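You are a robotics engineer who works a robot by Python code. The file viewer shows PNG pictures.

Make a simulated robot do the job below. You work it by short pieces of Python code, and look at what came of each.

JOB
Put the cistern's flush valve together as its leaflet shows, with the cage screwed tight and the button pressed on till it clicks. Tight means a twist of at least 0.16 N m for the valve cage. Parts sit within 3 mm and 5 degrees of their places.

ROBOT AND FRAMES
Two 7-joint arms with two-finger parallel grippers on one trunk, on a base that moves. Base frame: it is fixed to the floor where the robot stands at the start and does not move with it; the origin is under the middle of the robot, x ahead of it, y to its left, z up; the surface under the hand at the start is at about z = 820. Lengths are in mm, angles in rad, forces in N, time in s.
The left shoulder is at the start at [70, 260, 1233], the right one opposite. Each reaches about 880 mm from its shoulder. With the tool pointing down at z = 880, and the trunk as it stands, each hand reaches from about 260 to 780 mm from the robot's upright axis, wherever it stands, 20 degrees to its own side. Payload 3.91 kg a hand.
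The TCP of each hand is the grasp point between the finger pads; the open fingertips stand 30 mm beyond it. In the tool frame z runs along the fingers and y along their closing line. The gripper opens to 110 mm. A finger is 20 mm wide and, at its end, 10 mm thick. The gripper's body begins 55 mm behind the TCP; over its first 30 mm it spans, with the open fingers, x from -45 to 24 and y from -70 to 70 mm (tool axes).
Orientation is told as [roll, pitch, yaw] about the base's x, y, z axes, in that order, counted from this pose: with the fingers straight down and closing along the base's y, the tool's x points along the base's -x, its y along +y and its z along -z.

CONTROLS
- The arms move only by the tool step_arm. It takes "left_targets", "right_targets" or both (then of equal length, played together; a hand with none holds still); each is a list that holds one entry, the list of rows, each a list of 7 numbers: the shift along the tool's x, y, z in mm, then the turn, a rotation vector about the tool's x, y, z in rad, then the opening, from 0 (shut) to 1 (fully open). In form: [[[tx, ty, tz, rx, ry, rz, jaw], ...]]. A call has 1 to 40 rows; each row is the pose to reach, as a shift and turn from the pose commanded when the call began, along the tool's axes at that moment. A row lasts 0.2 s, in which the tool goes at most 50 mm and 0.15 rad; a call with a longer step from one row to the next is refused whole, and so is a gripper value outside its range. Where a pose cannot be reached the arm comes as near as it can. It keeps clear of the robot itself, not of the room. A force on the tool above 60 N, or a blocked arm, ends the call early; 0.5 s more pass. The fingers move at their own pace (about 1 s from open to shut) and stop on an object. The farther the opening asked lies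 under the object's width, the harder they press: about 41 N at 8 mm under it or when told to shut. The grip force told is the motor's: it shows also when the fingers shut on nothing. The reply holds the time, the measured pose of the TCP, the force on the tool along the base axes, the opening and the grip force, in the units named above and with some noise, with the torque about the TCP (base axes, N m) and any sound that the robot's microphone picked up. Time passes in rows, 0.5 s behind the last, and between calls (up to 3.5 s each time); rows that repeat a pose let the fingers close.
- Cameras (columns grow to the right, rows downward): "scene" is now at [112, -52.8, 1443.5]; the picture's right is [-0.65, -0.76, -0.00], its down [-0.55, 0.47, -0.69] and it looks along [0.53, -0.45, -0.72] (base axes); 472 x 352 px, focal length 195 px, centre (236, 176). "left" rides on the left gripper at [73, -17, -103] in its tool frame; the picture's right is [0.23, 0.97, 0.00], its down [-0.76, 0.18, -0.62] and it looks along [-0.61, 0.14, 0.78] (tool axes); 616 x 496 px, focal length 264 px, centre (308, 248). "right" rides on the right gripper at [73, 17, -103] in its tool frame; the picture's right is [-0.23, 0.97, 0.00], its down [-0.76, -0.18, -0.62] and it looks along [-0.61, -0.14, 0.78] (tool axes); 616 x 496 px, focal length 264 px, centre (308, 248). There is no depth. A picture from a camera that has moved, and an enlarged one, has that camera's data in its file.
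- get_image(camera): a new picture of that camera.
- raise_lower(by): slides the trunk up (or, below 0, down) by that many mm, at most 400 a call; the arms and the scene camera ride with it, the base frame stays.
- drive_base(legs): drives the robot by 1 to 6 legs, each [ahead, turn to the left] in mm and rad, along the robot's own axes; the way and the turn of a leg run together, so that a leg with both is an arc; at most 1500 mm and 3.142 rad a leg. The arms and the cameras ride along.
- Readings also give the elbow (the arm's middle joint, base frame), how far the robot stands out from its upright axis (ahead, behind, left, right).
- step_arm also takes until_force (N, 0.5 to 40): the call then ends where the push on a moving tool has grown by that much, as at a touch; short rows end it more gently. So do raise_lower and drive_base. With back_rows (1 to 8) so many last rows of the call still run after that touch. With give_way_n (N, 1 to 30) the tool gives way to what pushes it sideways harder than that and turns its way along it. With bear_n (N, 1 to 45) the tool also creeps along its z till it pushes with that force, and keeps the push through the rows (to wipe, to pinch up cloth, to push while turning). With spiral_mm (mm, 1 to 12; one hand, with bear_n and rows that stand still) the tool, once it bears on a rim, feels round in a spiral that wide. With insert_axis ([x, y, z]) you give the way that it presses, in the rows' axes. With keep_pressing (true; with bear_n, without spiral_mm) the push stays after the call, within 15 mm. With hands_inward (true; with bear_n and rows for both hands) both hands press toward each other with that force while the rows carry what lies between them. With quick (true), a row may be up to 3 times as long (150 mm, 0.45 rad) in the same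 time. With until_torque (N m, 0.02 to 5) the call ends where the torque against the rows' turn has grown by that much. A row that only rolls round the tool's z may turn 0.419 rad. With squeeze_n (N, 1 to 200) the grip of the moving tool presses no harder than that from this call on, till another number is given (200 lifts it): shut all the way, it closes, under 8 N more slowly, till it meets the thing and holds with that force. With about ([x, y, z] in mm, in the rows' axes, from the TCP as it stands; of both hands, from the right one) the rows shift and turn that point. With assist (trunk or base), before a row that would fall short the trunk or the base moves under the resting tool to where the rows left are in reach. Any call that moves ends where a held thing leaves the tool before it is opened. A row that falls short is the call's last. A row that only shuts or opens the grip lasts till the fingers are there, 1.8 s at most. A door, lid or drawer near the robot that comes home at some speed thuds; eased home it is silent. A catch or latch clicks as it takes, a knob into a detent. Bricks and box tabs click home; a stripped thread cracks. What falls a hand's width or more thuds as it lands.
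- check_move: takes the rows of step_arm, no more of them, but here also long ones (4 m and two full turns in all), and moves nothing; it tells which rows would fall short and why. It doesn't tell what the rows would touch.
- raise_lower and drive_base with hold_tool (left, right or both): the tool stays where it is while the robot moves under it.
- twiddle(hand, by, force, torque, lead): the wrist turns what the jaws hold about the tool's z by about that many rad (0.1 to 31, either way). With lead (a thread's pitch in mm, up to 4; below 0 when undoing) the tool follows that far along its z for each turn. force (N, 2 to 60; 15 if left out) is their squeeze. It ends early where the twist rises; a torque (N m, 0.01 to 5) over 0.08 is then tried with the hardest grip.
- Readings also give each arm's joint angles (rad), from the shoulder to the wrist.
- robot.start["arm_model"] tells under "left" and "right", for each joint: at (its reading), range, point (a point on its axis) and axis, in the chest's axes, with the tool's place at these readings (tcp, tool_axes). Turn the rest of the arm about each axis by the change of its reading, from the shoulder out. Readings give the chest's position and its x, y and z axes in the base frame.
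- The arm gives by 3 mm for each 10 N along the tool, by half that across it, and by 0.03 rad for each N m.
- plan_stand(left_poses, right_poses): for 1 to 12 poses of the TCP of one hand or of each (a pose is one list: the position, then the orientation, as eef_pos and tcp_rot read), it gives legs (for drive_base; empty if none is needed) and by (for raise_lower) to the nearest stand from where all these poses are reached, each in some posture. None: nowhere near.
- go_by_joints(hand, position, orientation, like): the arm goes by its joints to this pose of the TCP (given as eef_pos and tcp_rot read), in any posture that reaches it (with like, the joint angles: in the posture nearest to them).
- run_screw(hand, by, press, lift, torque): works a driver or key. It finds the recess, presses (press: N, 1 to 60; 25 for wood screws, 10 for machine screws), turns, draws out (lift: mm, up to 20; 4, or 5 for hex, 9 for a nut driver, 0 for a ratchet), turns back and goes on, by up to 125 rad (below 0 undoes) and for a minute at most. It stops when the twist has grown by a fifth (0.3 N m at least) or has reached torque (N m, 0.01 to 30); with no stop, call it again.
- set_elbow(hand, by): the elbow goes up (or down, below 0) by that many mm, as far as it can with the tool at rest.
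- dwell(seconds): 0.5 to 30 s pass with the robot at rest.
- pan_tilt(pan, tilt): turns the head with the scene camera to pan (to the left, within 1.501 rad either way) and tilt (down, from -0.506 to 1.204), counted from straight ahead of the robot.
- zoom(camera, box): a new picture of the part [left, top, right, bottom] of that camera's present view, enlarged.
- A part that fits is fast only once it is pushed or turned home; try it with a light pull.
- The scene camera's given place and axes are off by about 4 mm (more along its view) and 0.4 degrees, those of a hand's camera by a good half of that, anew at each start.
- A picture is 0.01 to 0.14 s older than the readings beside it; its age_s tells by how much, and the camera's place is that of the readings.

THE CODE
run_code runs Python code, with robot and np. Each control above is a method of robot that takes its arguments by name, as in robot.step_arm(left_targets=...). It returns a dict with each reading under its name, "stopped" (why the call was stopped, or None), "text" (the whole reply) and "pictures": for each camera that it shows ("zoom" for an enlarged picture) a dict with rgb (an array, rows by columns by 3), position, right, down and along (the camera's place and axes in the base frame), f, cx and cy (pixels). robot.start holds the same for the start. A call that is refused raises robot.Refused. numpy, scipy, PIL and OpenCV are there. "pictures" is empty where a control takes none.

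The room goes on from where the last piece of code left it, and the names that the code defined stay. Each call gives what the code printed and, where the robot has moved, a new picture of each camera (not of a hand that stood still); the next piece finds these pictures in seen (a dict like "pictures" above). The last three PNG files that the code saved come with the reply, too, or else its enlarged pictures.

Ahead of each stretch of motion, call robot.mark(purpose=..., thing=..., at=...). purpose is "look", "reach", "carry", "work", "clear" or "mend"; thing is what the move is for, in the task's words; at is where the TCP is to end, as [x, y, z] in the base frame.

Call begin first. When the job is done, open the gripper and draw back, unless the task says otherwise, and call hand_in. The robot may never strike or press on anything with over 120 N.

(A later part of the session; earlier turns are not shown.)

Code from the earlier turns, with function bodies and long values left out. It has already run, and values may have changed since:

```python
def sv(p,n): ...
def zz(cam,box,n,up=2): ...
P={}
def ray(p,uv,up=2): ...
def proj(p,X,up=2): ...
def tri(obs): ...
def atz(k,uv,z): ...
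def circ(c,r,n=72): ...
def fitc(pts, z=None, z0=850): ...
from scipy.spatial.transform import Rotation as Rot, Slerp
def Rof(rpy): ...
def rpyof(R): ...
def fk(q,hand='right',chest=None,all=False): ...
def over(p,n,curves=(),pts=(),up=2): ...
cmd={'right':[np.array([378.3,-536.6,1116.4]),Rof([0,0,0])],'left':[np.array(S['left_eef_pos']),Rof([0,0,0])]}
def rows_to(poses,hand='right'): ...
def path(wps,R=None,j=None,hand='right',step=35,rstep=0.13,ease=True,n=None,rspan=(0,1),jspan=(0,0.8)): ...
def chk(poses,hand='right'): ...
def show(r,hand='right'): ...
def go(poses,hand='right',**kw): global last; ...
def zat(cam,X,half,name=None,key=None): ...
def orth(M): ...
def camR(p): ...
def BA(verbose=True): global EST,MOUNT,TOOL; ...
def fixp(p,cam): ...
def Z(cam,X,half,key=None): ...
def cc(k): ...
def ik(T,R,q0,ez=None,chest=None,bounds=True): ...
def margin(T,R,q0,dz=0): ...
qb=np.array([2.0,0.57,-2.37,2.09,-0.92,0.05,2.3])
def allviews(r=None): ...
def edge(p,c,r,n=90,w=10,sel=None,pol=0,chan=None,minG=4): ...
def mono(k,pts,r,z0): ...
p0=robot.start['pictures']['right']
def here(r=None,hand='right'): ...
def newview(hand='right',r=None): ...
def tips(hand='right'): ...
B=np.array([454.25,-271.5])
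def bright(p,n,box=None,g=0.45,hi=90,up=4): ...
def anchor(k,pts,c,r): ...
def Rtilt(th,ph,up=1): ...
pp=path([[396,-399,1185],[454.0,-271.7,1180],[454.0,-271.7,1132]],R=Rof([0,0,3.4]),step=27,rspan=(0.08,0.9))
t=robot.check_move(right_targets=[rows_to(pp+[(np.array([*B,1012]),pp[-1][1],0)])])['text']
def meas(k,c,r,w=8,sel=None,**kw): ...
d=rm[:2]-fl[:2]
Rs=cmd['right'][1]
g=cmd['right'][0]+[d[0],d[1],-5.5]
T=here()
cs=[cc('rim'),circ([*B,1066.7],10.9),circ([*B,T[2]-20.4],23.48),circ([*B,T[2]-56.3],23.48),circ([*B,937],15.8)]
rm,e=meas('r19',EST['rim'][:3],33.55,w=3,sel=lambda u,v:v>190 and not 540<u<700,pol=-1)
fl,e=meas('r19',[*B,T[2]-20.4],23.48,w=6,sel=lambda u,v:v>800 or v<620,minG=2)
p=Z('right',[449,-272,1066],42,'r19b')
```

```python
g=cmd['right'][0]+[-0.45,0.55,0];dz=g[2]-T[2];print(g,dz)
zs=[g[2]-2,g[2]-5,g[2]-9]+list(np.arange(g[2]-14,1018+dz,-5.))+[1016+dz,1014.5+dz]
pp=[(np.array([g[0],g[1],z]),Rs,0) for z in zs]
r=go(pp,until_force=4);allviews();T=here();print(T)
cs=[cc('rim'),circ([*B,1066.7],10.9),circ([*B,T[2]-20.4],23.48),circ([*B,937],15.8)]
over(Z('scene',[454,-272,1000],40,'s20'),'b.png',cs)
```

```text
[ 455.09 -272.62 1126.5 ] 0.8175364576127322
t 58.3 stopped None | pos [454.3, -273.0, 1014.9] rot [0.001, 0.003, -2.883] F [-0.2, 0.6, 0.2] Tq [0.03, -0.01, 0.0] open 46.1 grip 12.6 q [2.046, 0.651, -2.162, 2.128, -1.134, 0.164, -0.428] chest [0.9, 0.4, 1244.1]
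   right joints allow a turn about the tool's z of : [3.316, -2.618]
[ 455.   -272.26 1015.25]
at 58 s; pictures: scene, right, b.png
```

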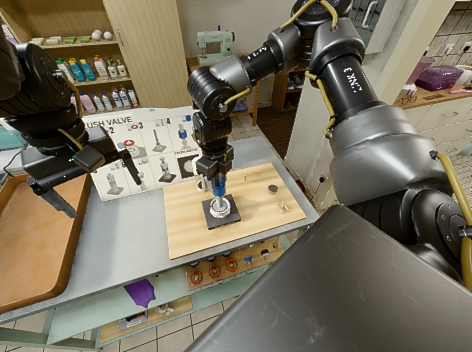

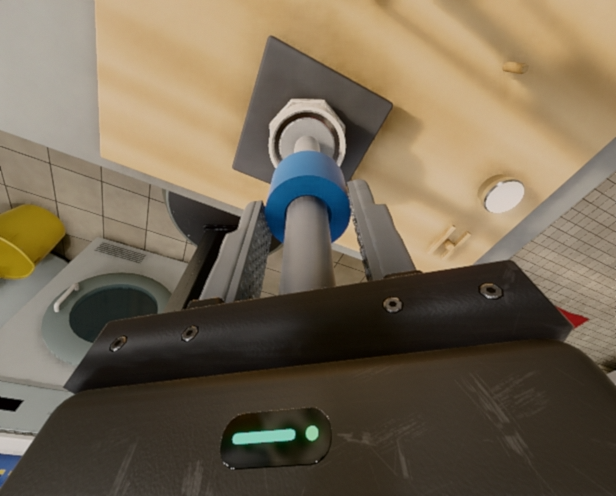

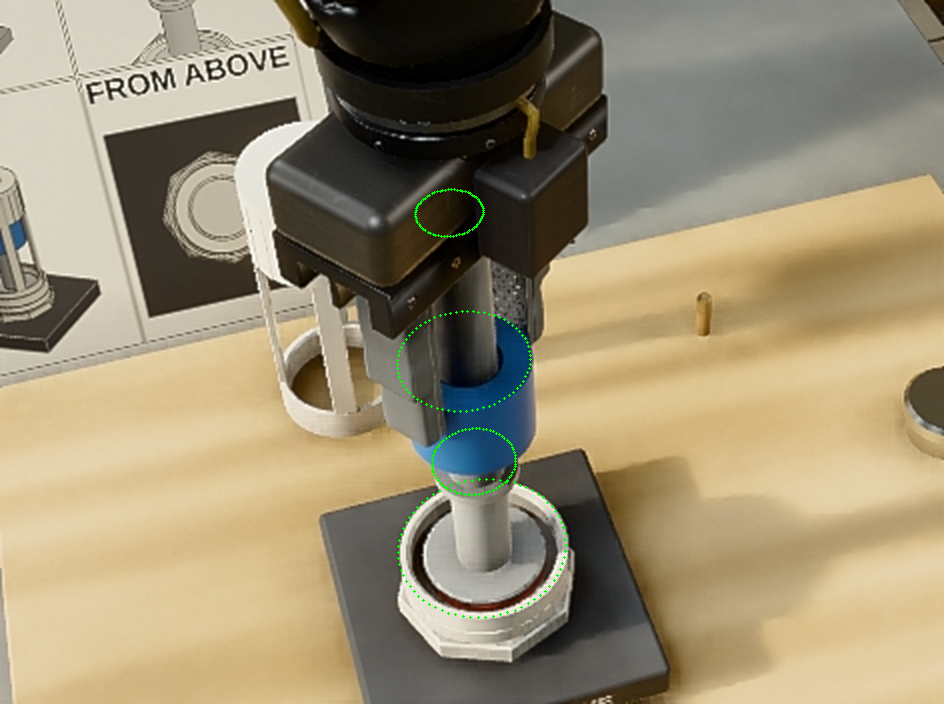

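```python
robot.mark(purpose='clear',thing='float',at=[454.5,-271.8,1013.5])
g=cmd['right'][0]+[-0.3,0.3,-1.5]
r=go([(g,Rs,0),(g,Rs,62/110)]);allviews();T=here();print(T)
cs=[cc('rim'),circ([*B,973],23.48),circ([*B,937],23.48)]
over(Z('right',[454,-272,950],70,'r21'),'a.png',cs)
over(Z('scene',[454,-272,950],35,'s21'),'b.png',cs)
over(Z('left',[454,-272,930],65,'l21'),'c.png',cs)
# leaflet corners for clearance
P['s_all']['position']=np.array(P['s_all']['position'])
print('leaflet foot right',atz('s_tall',(270,465),821),'top right ray',[atz('s_all',(2*191.5,2*103),z) for z in (1050,1100,1150)])
print('foot',atz('r11c',(527,170),821))
```

```text
t 59.2 stopped None | pos [454.4, -271.3, 1013.0] rot [0.001, 0.003, -2.883] F [0.2, -0.6, -0.5] Tq [0.02, 0.0, 0.06] open 62.1 grip 0.1 q [2.042, 0.651, -2.162, 2.129, -1.133, 0.161, -0.426] chest [0.9, 0.2, 1244.1]
   right joints allow a turn about the tool's z of : [3.316, -2.618]
[ 454.73 -271.38 1013.47]
leaflet foot right [ 649.02 -341.78  821.  ] top right ray [array([ 853.3 , -429.78, 1050.  ]), array([ 759.11, -381.88, 1100.  ]), array([ 664.92, -333.98, 1150.  ])]
foot [ 651.94 -316.44  821.  ]
at 59 s; pictures: scene, right, a.png, b.png, c.png
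```

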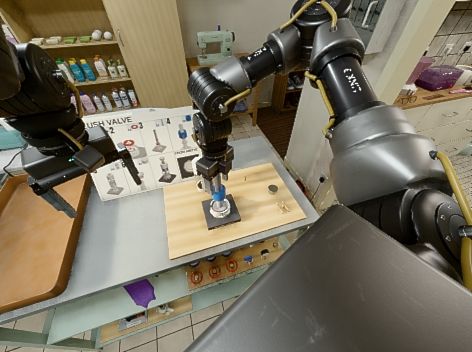

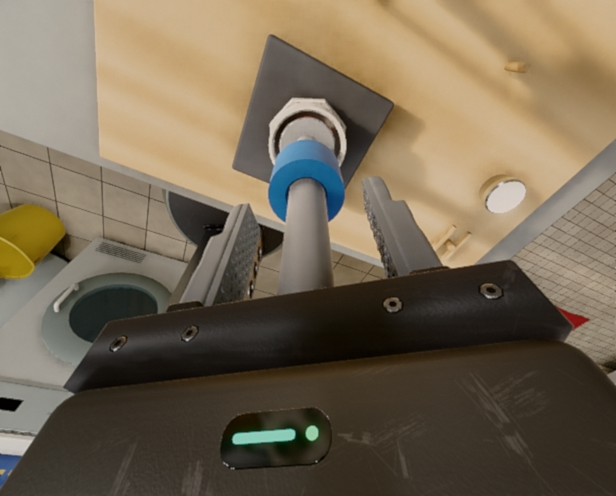

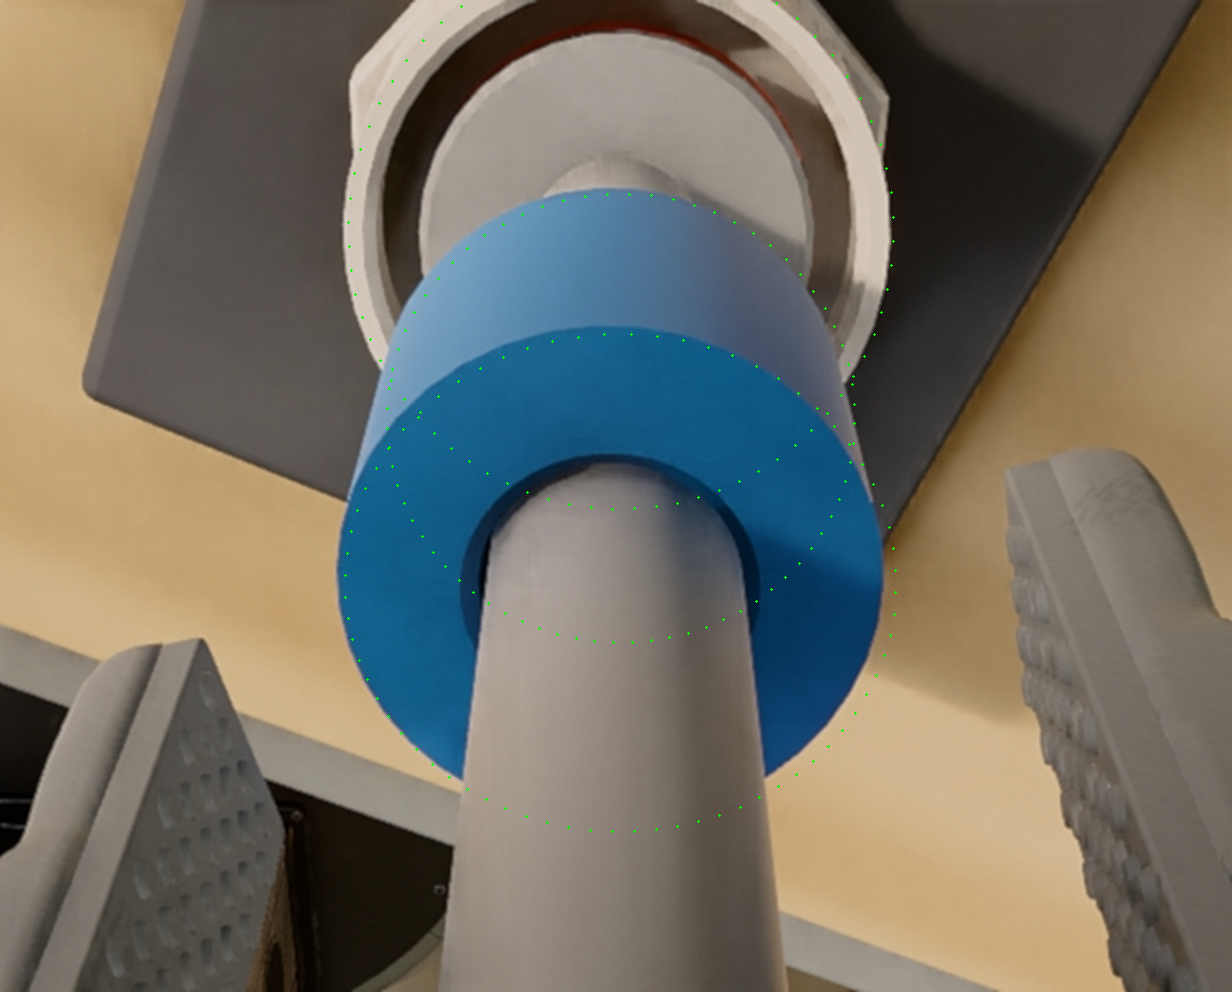

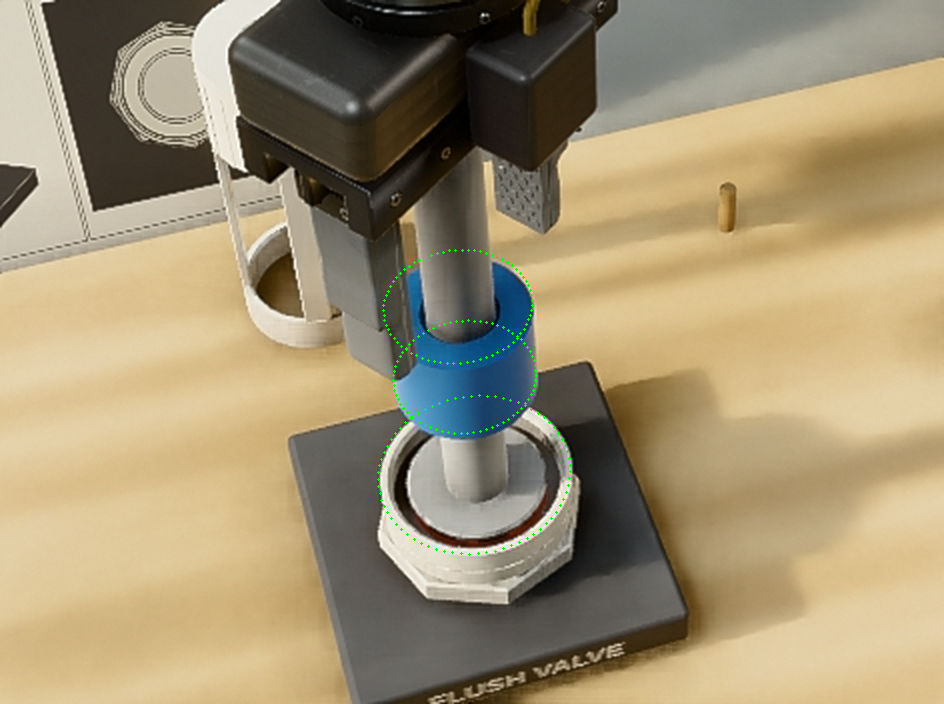

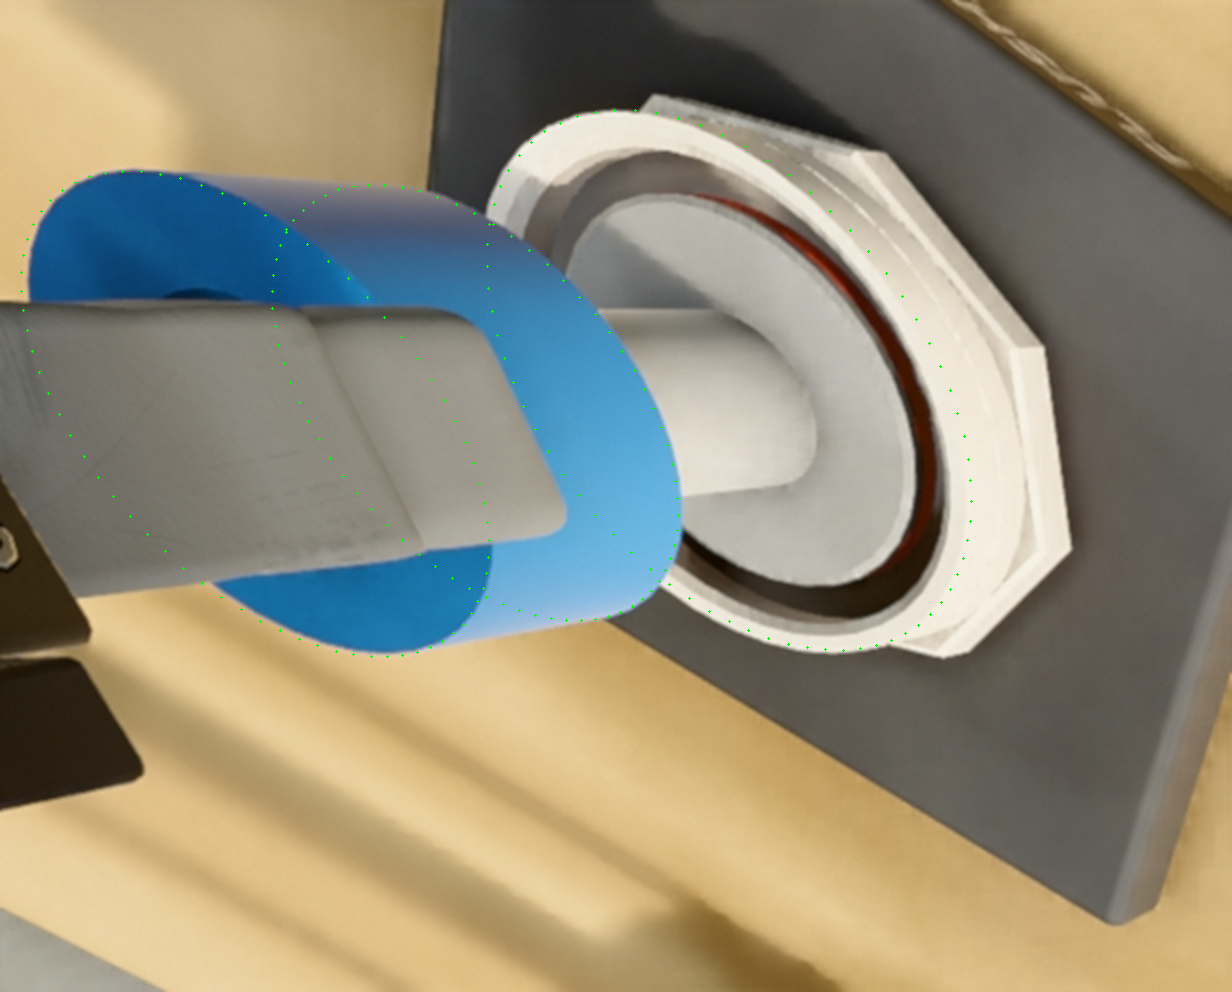

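```python
def fullcam(T,rpy):
    R=Rof(rpy);Rc=R@MOUNT['right'][1];return dict(position=np.array(T)+R@MOUNT['right'][0],right=Rc[:,0],down=Rc[:,1],along=Rc[:,2],f=p0['f'],cx=308,cy=248)
P['tmp']=fullcam([454.38,-270.45,1106.58],[-0.006,0.001,1.101])
X,e=tri([('tmp',(160,576)),('s_all',(364,264))]);n=np.array([0.924,-0.383]);C=EST['cagetop'][:2];print(X,e,'behind cage centre',(X[:2]-C)@n)
# path: slide out sideways along the open jaws, then down on the cage
pp=path([[515,-256,1050],[C[0],C[1],1055],[C[0],C[1],977]],R=Rof([0,0,3.9]),j=78/110,step=22,rspan=(0.3,0.85))
for p_,R_,j_ in pp: print(p_,'tube in tool',R_.T@(np.r_[B,1066.7]-p_),'cage in tool',R_.T@(EST['cagetop'][:3]-p_))
chk(pp)
for Tt,yw in (([C[0],C[1],977],3.9),([560,-290,1230],4.6),([454,-271,1225],5.5),([454,-271,1020],5.5)): print(margin(np.array(Tt,float),Rof([0,0,yw]),np.r_[qb[:6],-1.5],10))
```

```text
[ 770.33 -323.25  992.04] [0.5, 0.5] behind cage centre 169.00707744098244
[ 462.92 -270.12 1018.7 ] tube in tool [ -8.73  -0.88 -48.  ] cage in tool [124.8   59.55  45.56]
[ 479.25 -265.83 1028.42] tube in tool [-25.61  -0.9  -38.28] cage in tool [107.92  59.53  55.27]
[ 496.1  -262.57 1037.59] tube in tool [-42.74  -2.06 -29.11] cage in tool [90.8  58.37 64.45]
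[ 514.09 -262.49 1044.92] tube in tool [-60.1   -7.04 -21.78] cage in tool [72.97 54.41 71.78]
[ 532.56 -266.4  1049.55] tube in tool [-75.39 -21.77 -17.15] cage in tool [52.34 50.12 76.4 ]
[ 550.66 -273.06 1052.04] tube in tool [-87.14 -41.28 -14.66] cage in tool [34.43 40.6  78.9 ]
[ 568.28 -281.31 1052.36] tube in tool [-94.97 -63.87 -14.34] cage in tool [19.66 27.48 79.22]
[ 585.06 -289.28 1047.06] tube in tool [-99.12 -87.19 -19.64] cage in tool [ 7.83 13.04 73.92]
[ 595.71 -294.33 1032.19] tube in tool [ -97.07 -105.4   -34.51] cage in tool [ 1.52  3.06 59.05]
[ 598.49 -295.66 1013.03] tube in tool [ -89.47 -115.69  -53.67] cage in tool [ 0.13  0.31 39.88]
[ 598.8  -295.8   993.56] tube in tool [ -88.22 -117.06  -73.14] cage in tool [-0.    0.   20.41]
[ 598.8  -295.8   981.87] tube in tool [ -88.22 -117.06  -84.83] cage in tool [-0.    0.    8.73]
[ 598.8 -295.8  977. ] tube in tool [ -88.22 -117.06  -89.7 ] cage in tool [-0.    0.    3.86]
every row is in reach
(0.35, 0.0, array([ 1.87,  0.49, -2.2 ,  1.44, -1.12,  0.32, -1.38]))
(0.19, 0.0, array([ 2.43,  0.39, -2.37,  1.49, -1.26,  0.81, -2.13]))
(0.28, 0.0, array([ 2.58,  0.56, -2.25,  1.98, -1.19,  0.73, -2.65]))
(0.35, 0.0, array([ 2.08,  0.64, -2.19,  2.14, -1.11,  0.18, -2.52]))
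at 59 s; pictures: scene
```

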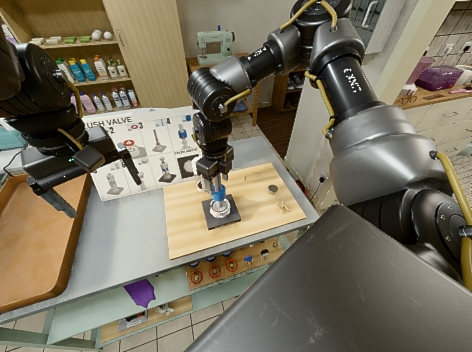

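```python
robot.mark(purpose='reach',thing='valve cage',at=[598.8,-295.8,979])
pp=path([[515,-256,1050],[C[0],C[1]-0.5,1055],[C[0],C[1]-0.5,979.5]],R=Rof([0,0,3.9]),j=78/110,step=22,rspan=(0.3,0.85))
r=go(pp);allviews();T=here();print(T)
over(Z('right',[598.8,-295.8,945],95,'r22'),'a.png',[cc('cagetop'),cc('cagefoot')],tips())
ct,e=meas('r22',EST['cagetop'][:3],29.19,w=7,sel=lambda u,v:v>600,pol=-1);print(ct[:2]-T[:2])
```

```text
t 62.1 stopped None | pos [598.9, -295.3, 979.4] rot [0.006, -0.001, -2.385] F [0.6, -0.4, -0.5] Tq [0.0, -0.01, 0.0] open 78.2 grip 0.1 q [1.873, 0.482, -2.196, 1.443, -1.127, 0.318, -1.379] chest [0.8, 0.0, 1243.4]
   right joints allow a turn about the tool's z of : [4.538, -1.745]
[ 599.2  -294.67  980.11]
r22 mono (array([ 598.99, -295.03,  974.1 ]), 0.05, 50) at z (array([ 598.42, -295.38,   29.44]), 0.057836365733182765)
[-0.79 -0.71]
at 62 s; pictures: scene, right, a.png
```

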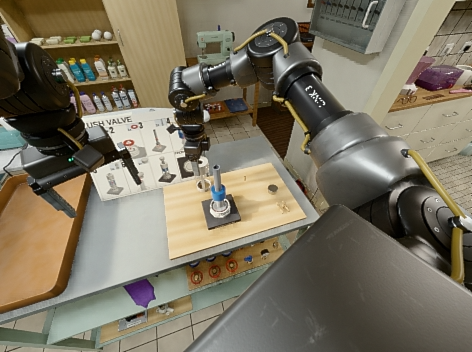

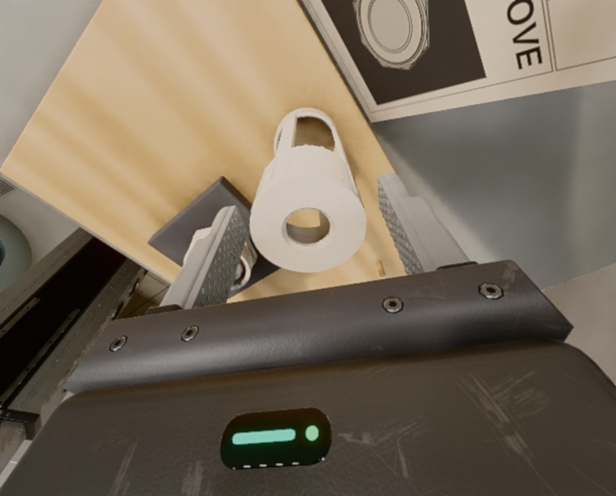

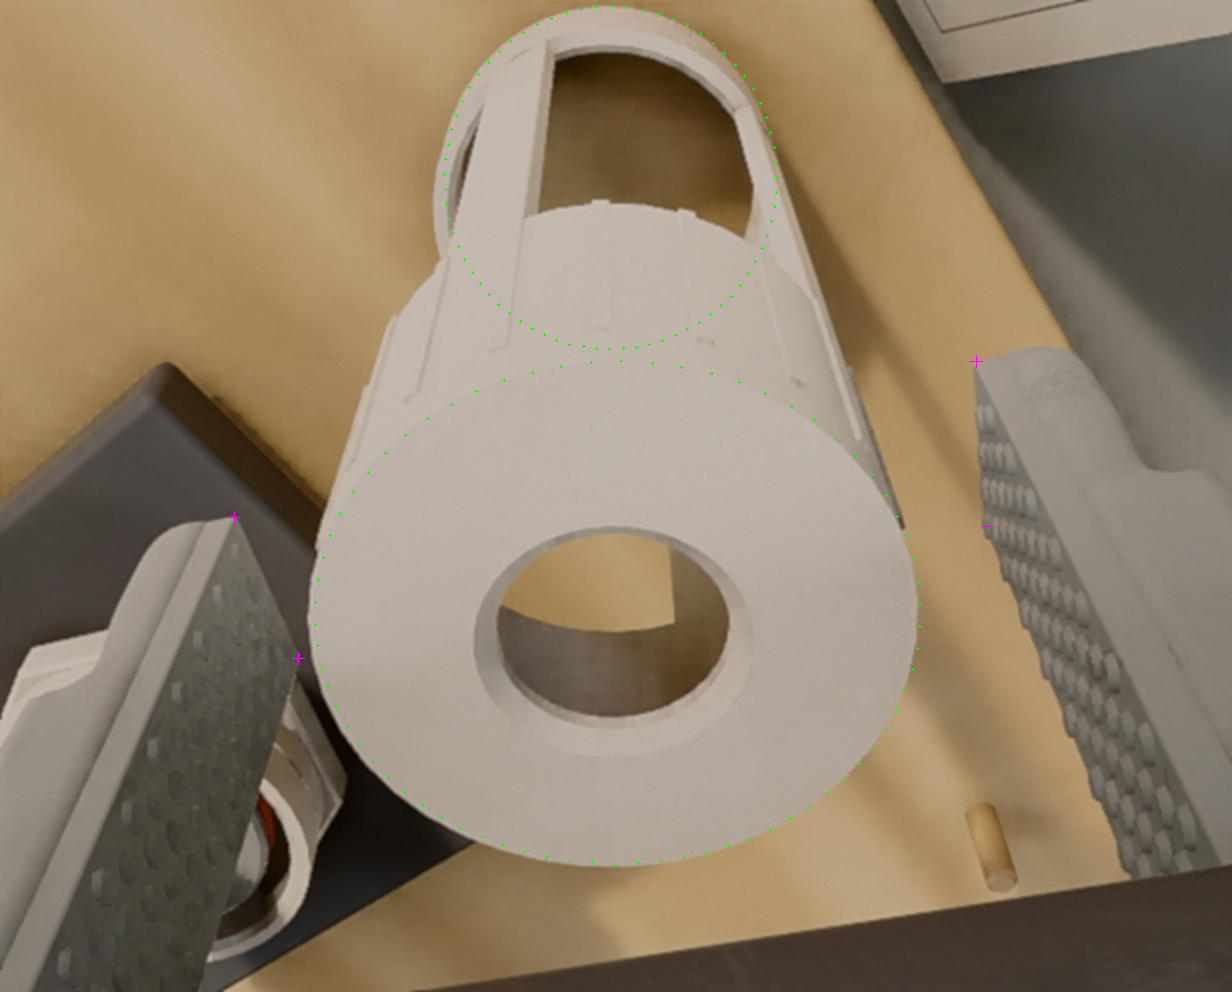

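```python
cmd['right']=[T.copy(),Rof([0.005,-0.001,3.9])]
Rs=Rof([0,0,3.9]);g=T+[-0.3,-0.4,-0.5]
r=go([(g,Rs,68/110),(g,Rs,0)],squeeze_n=25);allviews();T=here();print(T)
over(Z('right',[598.8,-295.8,945],95,'r23'),'a.png',[cc('cagetop'),cc('cagefoot')],tips())
ct,e=meas('r23',EST['cagetop'][:3],29.19,w=7,sel=lambda u,v:v>700,pol=-1);print(ct[:2]-T[:2])
pp=path([[g[0],g[1],1275],[*B,1265],[*B,1205]],R=Rof([0,0,5.55]),step=27,rspan=(0.1,0.9))
for p_,R_,_ in pp: print(p_,round(np.linalg.norm(p_[:2]-B)),round(p_[2]-147.4),'cam',(p_+R_@[73,17,-103]).round())
print(robot.check_move(right_targets=[rows_to(pp+[(np.array([*B,1015]),pp[-1][1],0)])])['text']);print(r['left_eef_pos'])
```

```text
t 63.2 stopped None | pos [598.6, -296.0, 979.0] rot [-0.002, -0.002, -2.385] F [0.7, 0.7, 0.2] Tq [-0.03, 0.0, -0.01] open 57.9 grip 15.5 q [1.869, 0.485, -2.197, 1.438, -1.127, 0.326, -1.386] chest [1.0, 0.2, 1243.4]
   right joints allow a turn about the tool's z of : [4.538, -1.745]
[ 598.59 -295.75  978.97]
r23 mono (array([ 598.97, -295.46,  973.77]), 0.02, 34) at z (array([ 598.58, -295.7 ,   29.35]), 0.07340944564413698)
[-0.01  0.05]
[ 598.9  -295.07  992.45] 147 845 cam [ 664. -257. 1095.]
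[ 598.9  -295.07 1018.12] 147 871 cam [ 664. -257. 1121.]
[ 598.9  -295.07 1043.79] 147 896 cam [ 660. -251. 1147.]
[ 598.9  -295.07 1069.47] 147 922 cam [ 654. -245. 1172.]
[ 598.63 -295.02 1095.14] 146 948 cam [ 648. -238. 1198.]
[ 598.28 -294.96 1120.81] 146 973 cam [ 640. -233. 1224.]
[ 597.31 -294.81 1146.46] 145 999 cam [ 632. -228. 1249.]
[ 595.59 -294.53 1172.07] 143 1025 cam [ 622. -224. 1275.]
[ 592.2  -293.97 1197.5 ] 140 1050 cam [ 610. -221. 1301.]
[ 586.54 -293.05 1222.5 ] 134 1075 cam [ 595. -219. 1326.]
[ 575.73 -291.29 1245.59] 123 1098 cam [ 576. -216. 1349.]
[ 557.7  -288.35 1263.27] 105 1116 cam [ 549. -214. 1366.]
[ 533.61 -284.43 1270.14] 80 1123 cam [ 516. -212. 1373.]
[ 508.37 -280.32 1268.2 ] 55 1121 cam [ 482. -210. 1371.]
[ 483.58 -276.28 1263.08] 30 1116 cam [ 449. -210. 1366.]
[ 461.75 -272.72 1250.79] 8 1103 cam [ 420. -211. 1354.]
[ 454.42 -271.53 1226.82] 0 1079 cam [ 412. -210. 1330.]
[ 454.25 -271.5  1211.42] 0 1064 cam [ 411. -210. 1314.]
[ 454.25 -271.5  1205.  ] 0 1058 cam [ 411. -210. 1308.]
every row is in reach
[456.3, -16.1, 1172.1]
at 63 s; pictures: scene, right, a.png
```

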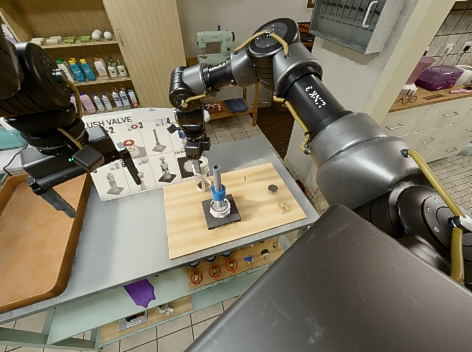

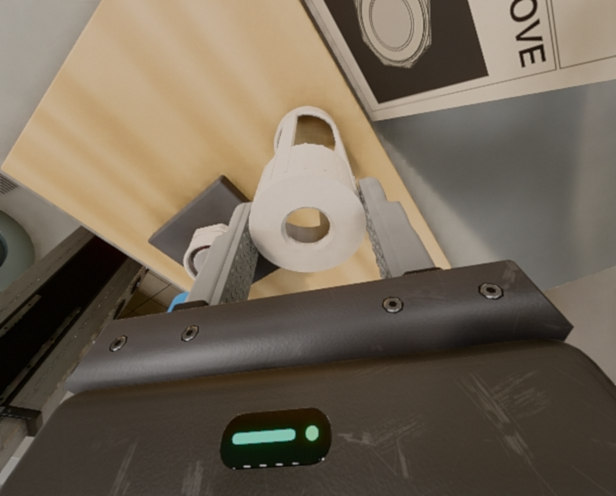

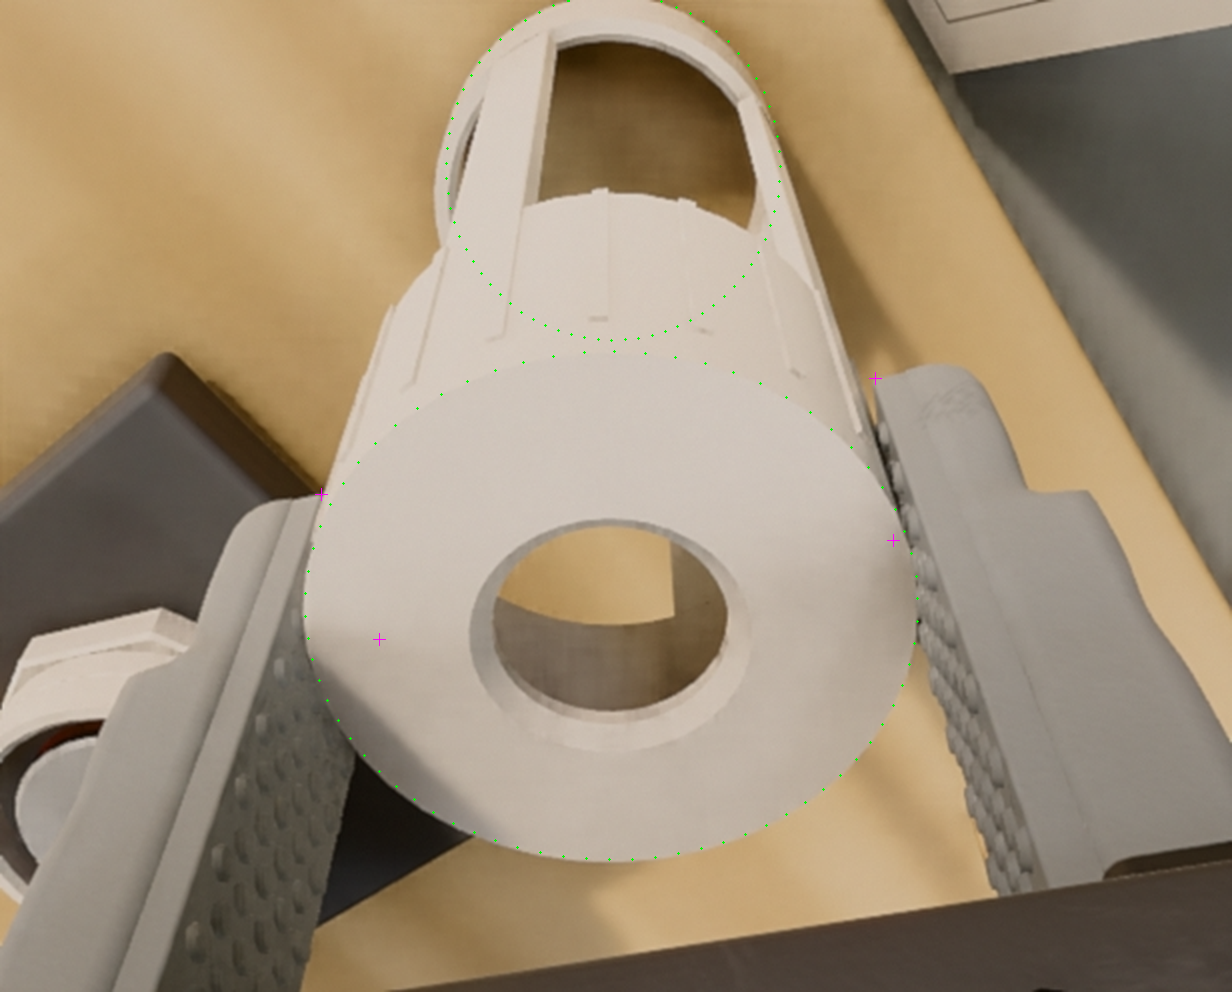

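```python
robot.mark(purpose='carry',thing='valve cage',at=[454.3,-271.5,1025])
sv_=[cmd['right'][0].copy(),cmd['right'][1]]
pp=path([[g[0]-15,g[1],1262],[B[0]+0.3,B[1]+0.3,1255],[B[0]+0.3,B[1]+0.3,1200]],R=Rof([0,0,5.6]),step=27,rspan=(0.1,0.95),ease=False)
pp=[(g+[0,0,10],Rs,0)]+pp+[(np.array([B[0]+0.3,B[1]+0.3,z]),pp[-1][1],0) for z in (1177,1156,1140,1131,1128)]
for p_,R_,_ in pp: print(p_,round(np.linalg.norm(p_[:2]-B)),round(p_[2]-147.4))
t=robot.check_move(right_targets=[rows_to(pp)])['text'];print(t);assert t.startswith('every')
r=go(pp);allviews();T=here();print(T)
cs=[cc('rim'),circ([*B,973],23.48),circ([*B,T[2]-146.7],29.3),circ([*B,T[2]-5.8],29.3),circ([*B,1066.7],10.9)]
over(Z('right',[454,-272,1040],95,'r24'),'a.png',cs)
over(Z('scene',[454,-272,1020],45,'s24'),'b.png',cs)
over(Z('left',[454,-272,930],65,'l24'),'c.png',cs)
```

```text
[ 598.9  -295.07  989.61] 147 842
[ 597.51 -295.07 1005.82] 145 858
[ 596.12 -295.07 1032.02] 144 885
[ 594.73 -295.07 1058.23] 142 911
[ 593.16 -295.03 1084.42] 141 937
[ 591.47 -294.98 1110.61] 139 963
[ 589.21 -294.82 1136.75] 137 989
[ 586.26 -294.53 1162.82] 134 1015
[ 581.68 -293.94 1188.65] 129 1041
[ 574.76 -292.91 1213.91] 122 1067
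[ 562.77 -290.93 1237.05] 110 1090
[ 543.32 -287.52 1253.92] 90 1107
[ 518.22 -282.95 1258.45] 65 1111
[ 492.59 -278.22 1255.57] 39 1108
[ 468.11 -273.7  1247.64] 14 1100
[ 455.09 -271.3  1226.22] 1 1079
[ 454.55 -271.2  1200.  ] 0 1053
[ 454.55 -271.2  1177.  ] 0 1030
[ 454.55 -271.2  1156.  ] 0 1009
[ 454.55 -271.2  1140.  ] 0 993
[ 454.55 -271.2  1131.  ] 0 984
[ 454.55 -271.2  1128.  ] 0 981
every row is in reach
t 68.1 stopped None | pos [455.3, -273.7, 1127.3] rot [0.003, 0.003, -0.681] F [-0.5, -0.3, -0.4] Tq [0.01, 0.0, 0.0] open 57.7 grip 24.1 q [2.356, 0.625, -2.204, 2.101, -1.147, 0.471, -2.653] chest [0.2, 0.3, 1242.7]
   right joints allow a turn about the tool's z of : [5.585, -0.349]
[ 455.05 -272.91 1127.44]
at 68 s; pictures: scene, right, a.png, b.png, c.png
```

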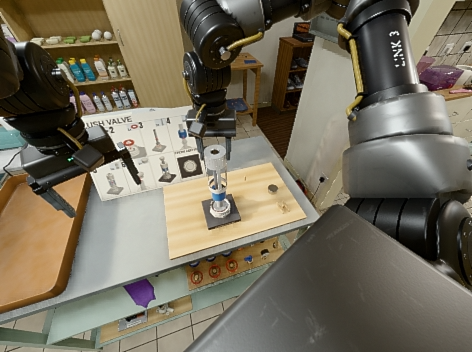

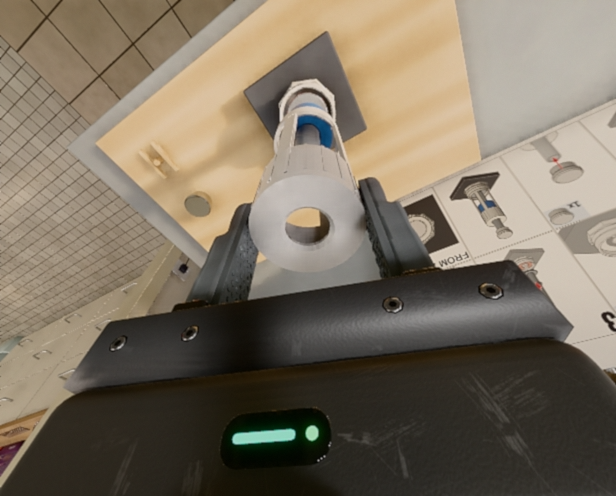

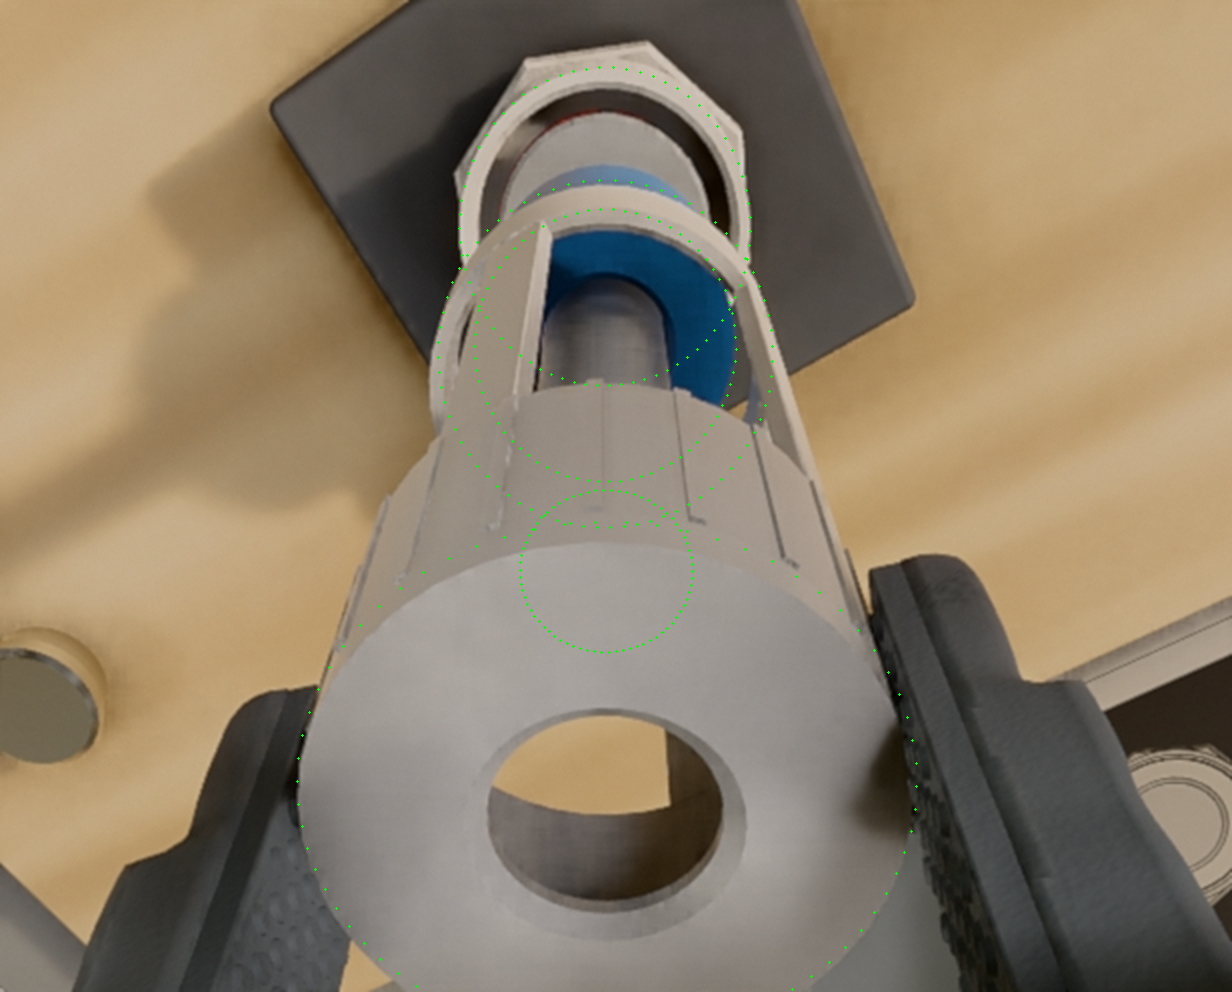

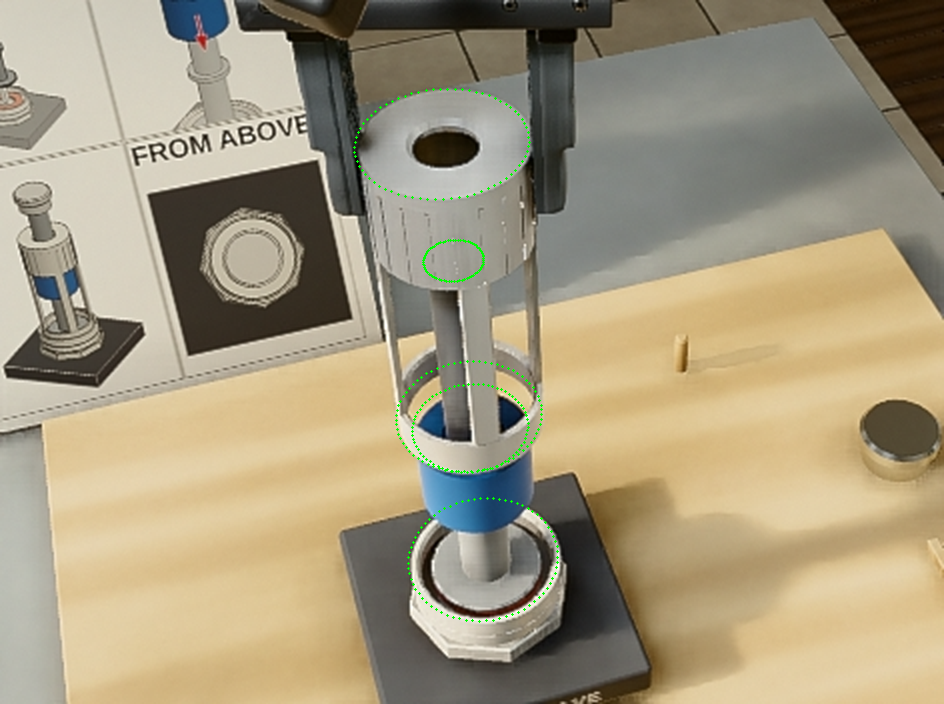

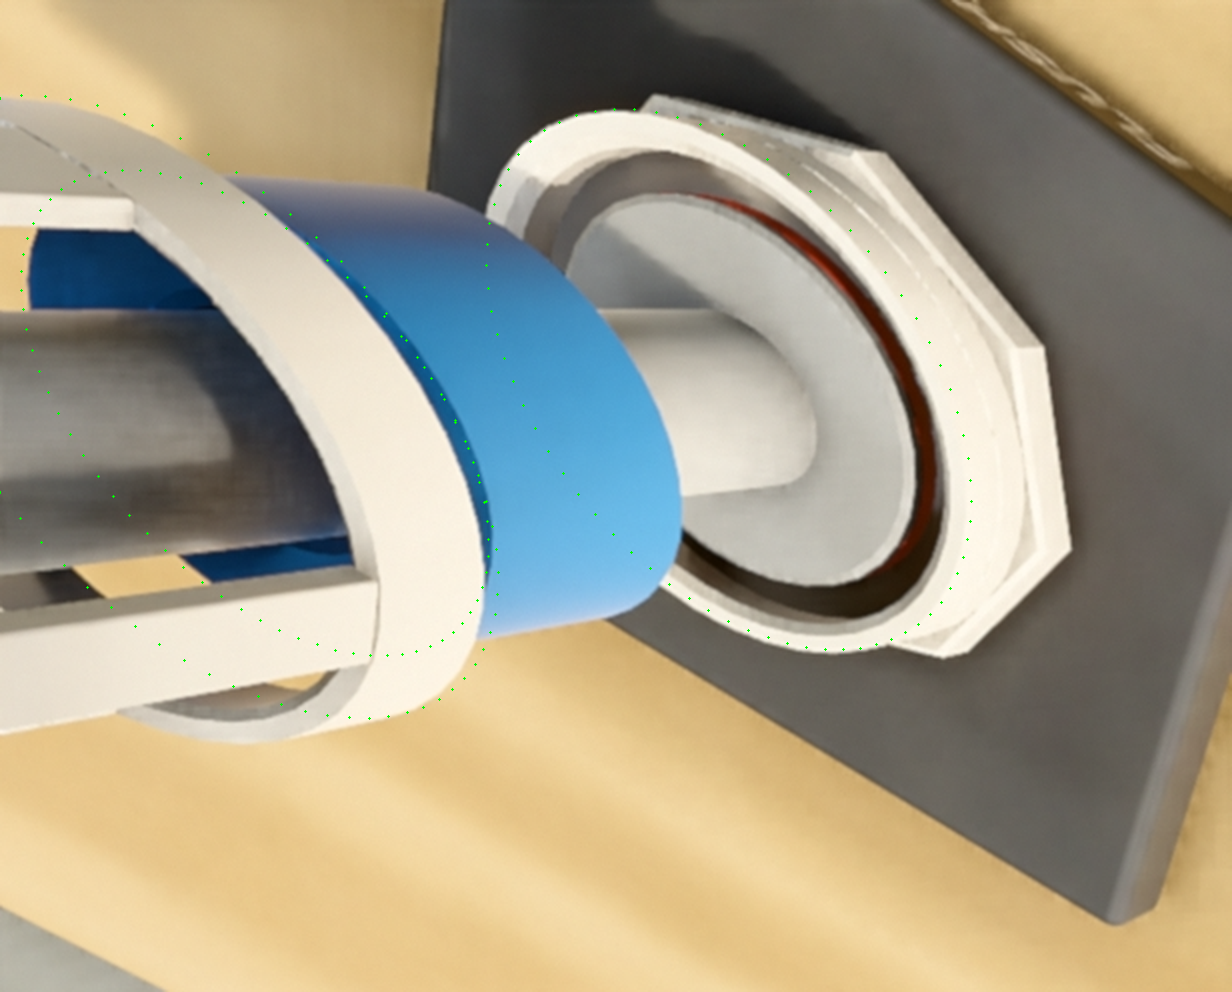

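```python
p=Z('right',[454,-272,1122],70,'r24t');p2=Z('right',[454,-272,930],45,'r24b')
ct,e=meas('r24t',[T[0],T[1],T[2]-5.8],29.35,w=7,sel=lambda u,v:v>600,pol=-1)
rm,e=meas('r24b',EST['rim'][:3],33.55,w=5,sel=lambda u,v:330<v<480,pol=-1)
over(p2,'a.png',cs)
rl,e=meas('l24',EST['rim'][:3],33.55,w=5,sel=lambda u,v:(u<620 and v<200) or (v>590 and u<880),pol=-1)
cl,e=meas('l24',[*B,T[2]-146.7],29.3,w=8,sel=lambda u,v:u>150 and v<690 and u>v*0.5,pol=-1)
print('left: ring - rim',cl[:2]-rl[:2])
fl,e=meas('r24b',[*B,973],23.48,w=6,sel=lambda u,v:u>800 and 620<v<780)
```

```text
r24t mono (array([ 454.95, -272.77, 1121.54]), 0.01, 31) at z (array([ 454.9 , -272.71,   29.33]), 0.03772687445511933)
r24b mono (array([ 454.17, -271.71,  882.64]), 0.05, 11) at z (array([ 454.32, -271.85,   33.62]), 0.15470138683020446)
l24 mono (array([ 454.52, -271.46,  883.91]), 0.04, 25) at z (array([ 454.82, -272.5 ,   33.69]), 0.04718072085706651)
l24 mono (array([ 379.31,   -2.76, 1271.51]), 0.0, 30) at z (array([ 454.87, -273.09,   29.15]), 0.044144813666777534)
left: ring - rim [ 0.05 -0.59]
r24b mono (array([ 454.15, -271.57,  969.88]), 0.02, 7) at z (array([ 453.99, -270.7 ,   22.78]), 0.026105515570240632)
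at 68 s; pictures: a.png
```

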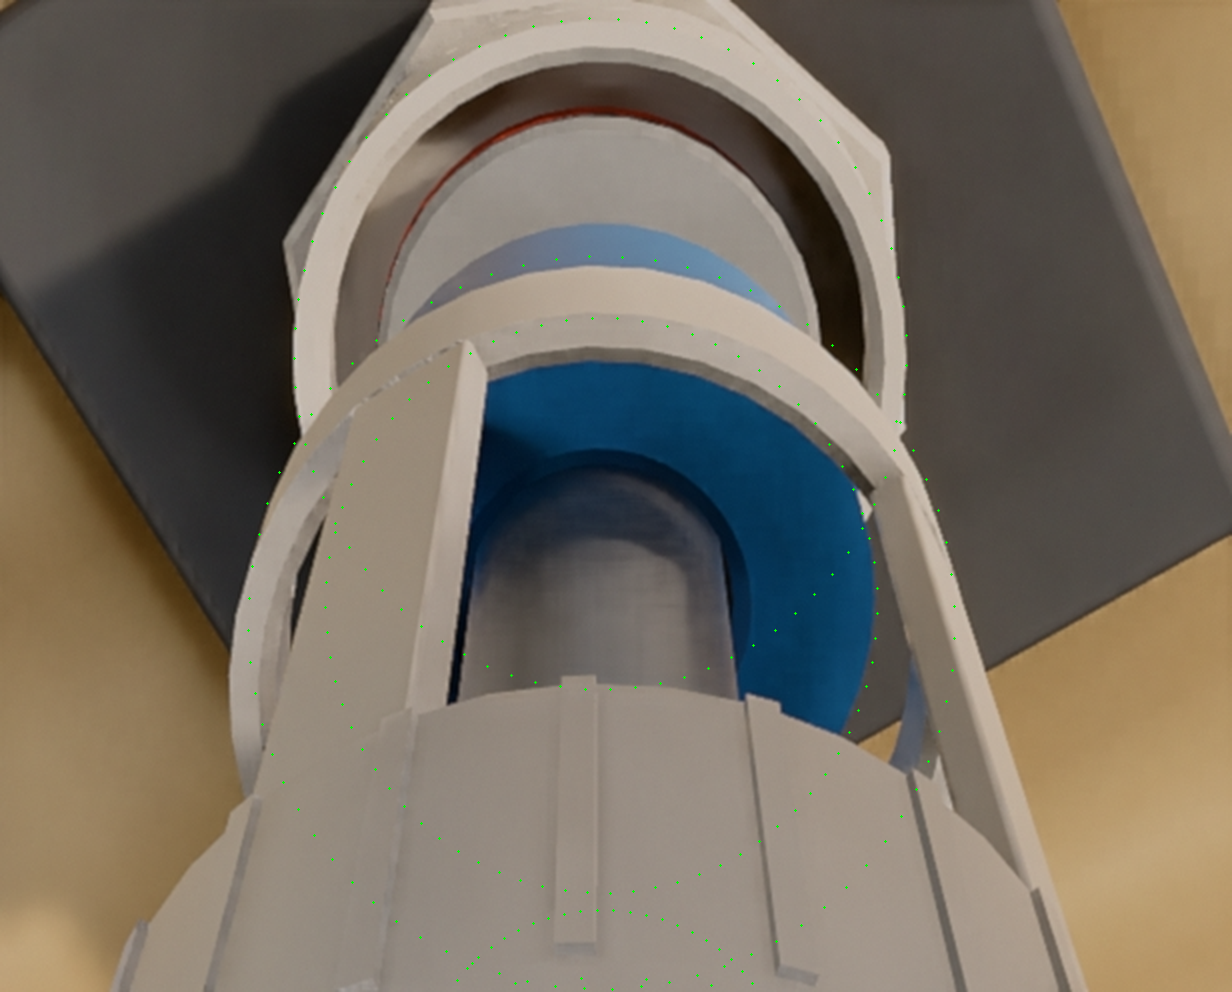

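```python
g=cmd['right'][0]+[-0.6,1.0,0];dz=g[2]-T[2];Rs=Rot.from_rotvec([-0.002,-0.002,0]).as_matrix()@cmd['right'][1]
zs=[1126,1122]+list(np.arange(1117,1080,-5.))+[1078,1075,1072,1069]+list(np.arange(1065,1034,-5.))+[1032,1030,1028,1026,1024,1022,1020,1018,1016]
pp=[(np.array([g[0],g[1],z+dz]),Rs,0) for z in zs]
r=go(pp,until_force=4);allviews();T=here();print(T,'cage foot z',T[2]-146.7)
cs=[cc('rim'),circ([*B,T[2]-146.7],29.3),circ([*B,T[2]-5.8],29.3),circ([*B,1066.7],10.9)]
over(Z('right',[454,-272,960],95,'r25'),'a.png',cs)
over(Z('scene',[454,-272,970],45,'s25'),'b.png',cs)
over(Z('left',[454,-272,890],50,'l25'),'c.png',cs)
```

```text
t 74.1 stopped stopped in row 27 (right hand): the force on the tool changed by as much as was asked; the commanded pose now lies on the row's line, as far along as the tool got | pos [452.5, -272.1, 1023.6] rot [0.0, 0.0, -0.685] F [2.0, -1.4, -2.2] Tq [-0.03, 0.03, 0.01] open 57.7 grip 23.3 q [2.089, 0.644, -2.183, 2.136, -1.117, 0.197, -2.618] chest [0.6, -0.1, 1242.9]
   right joints allow a turn about the tool's z of : [5.585, -0.349]
   stopped in row 27 (right hand) : the force on the tool changed by as much as was asked; the commanded pose now lies on the row's line, as far along as the tool got
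[ 453.19 -271.4  1024.51] cage foot z 877.8105587709549
at 74 s; pictures: scene, right, a.png, b.png, c.png
```

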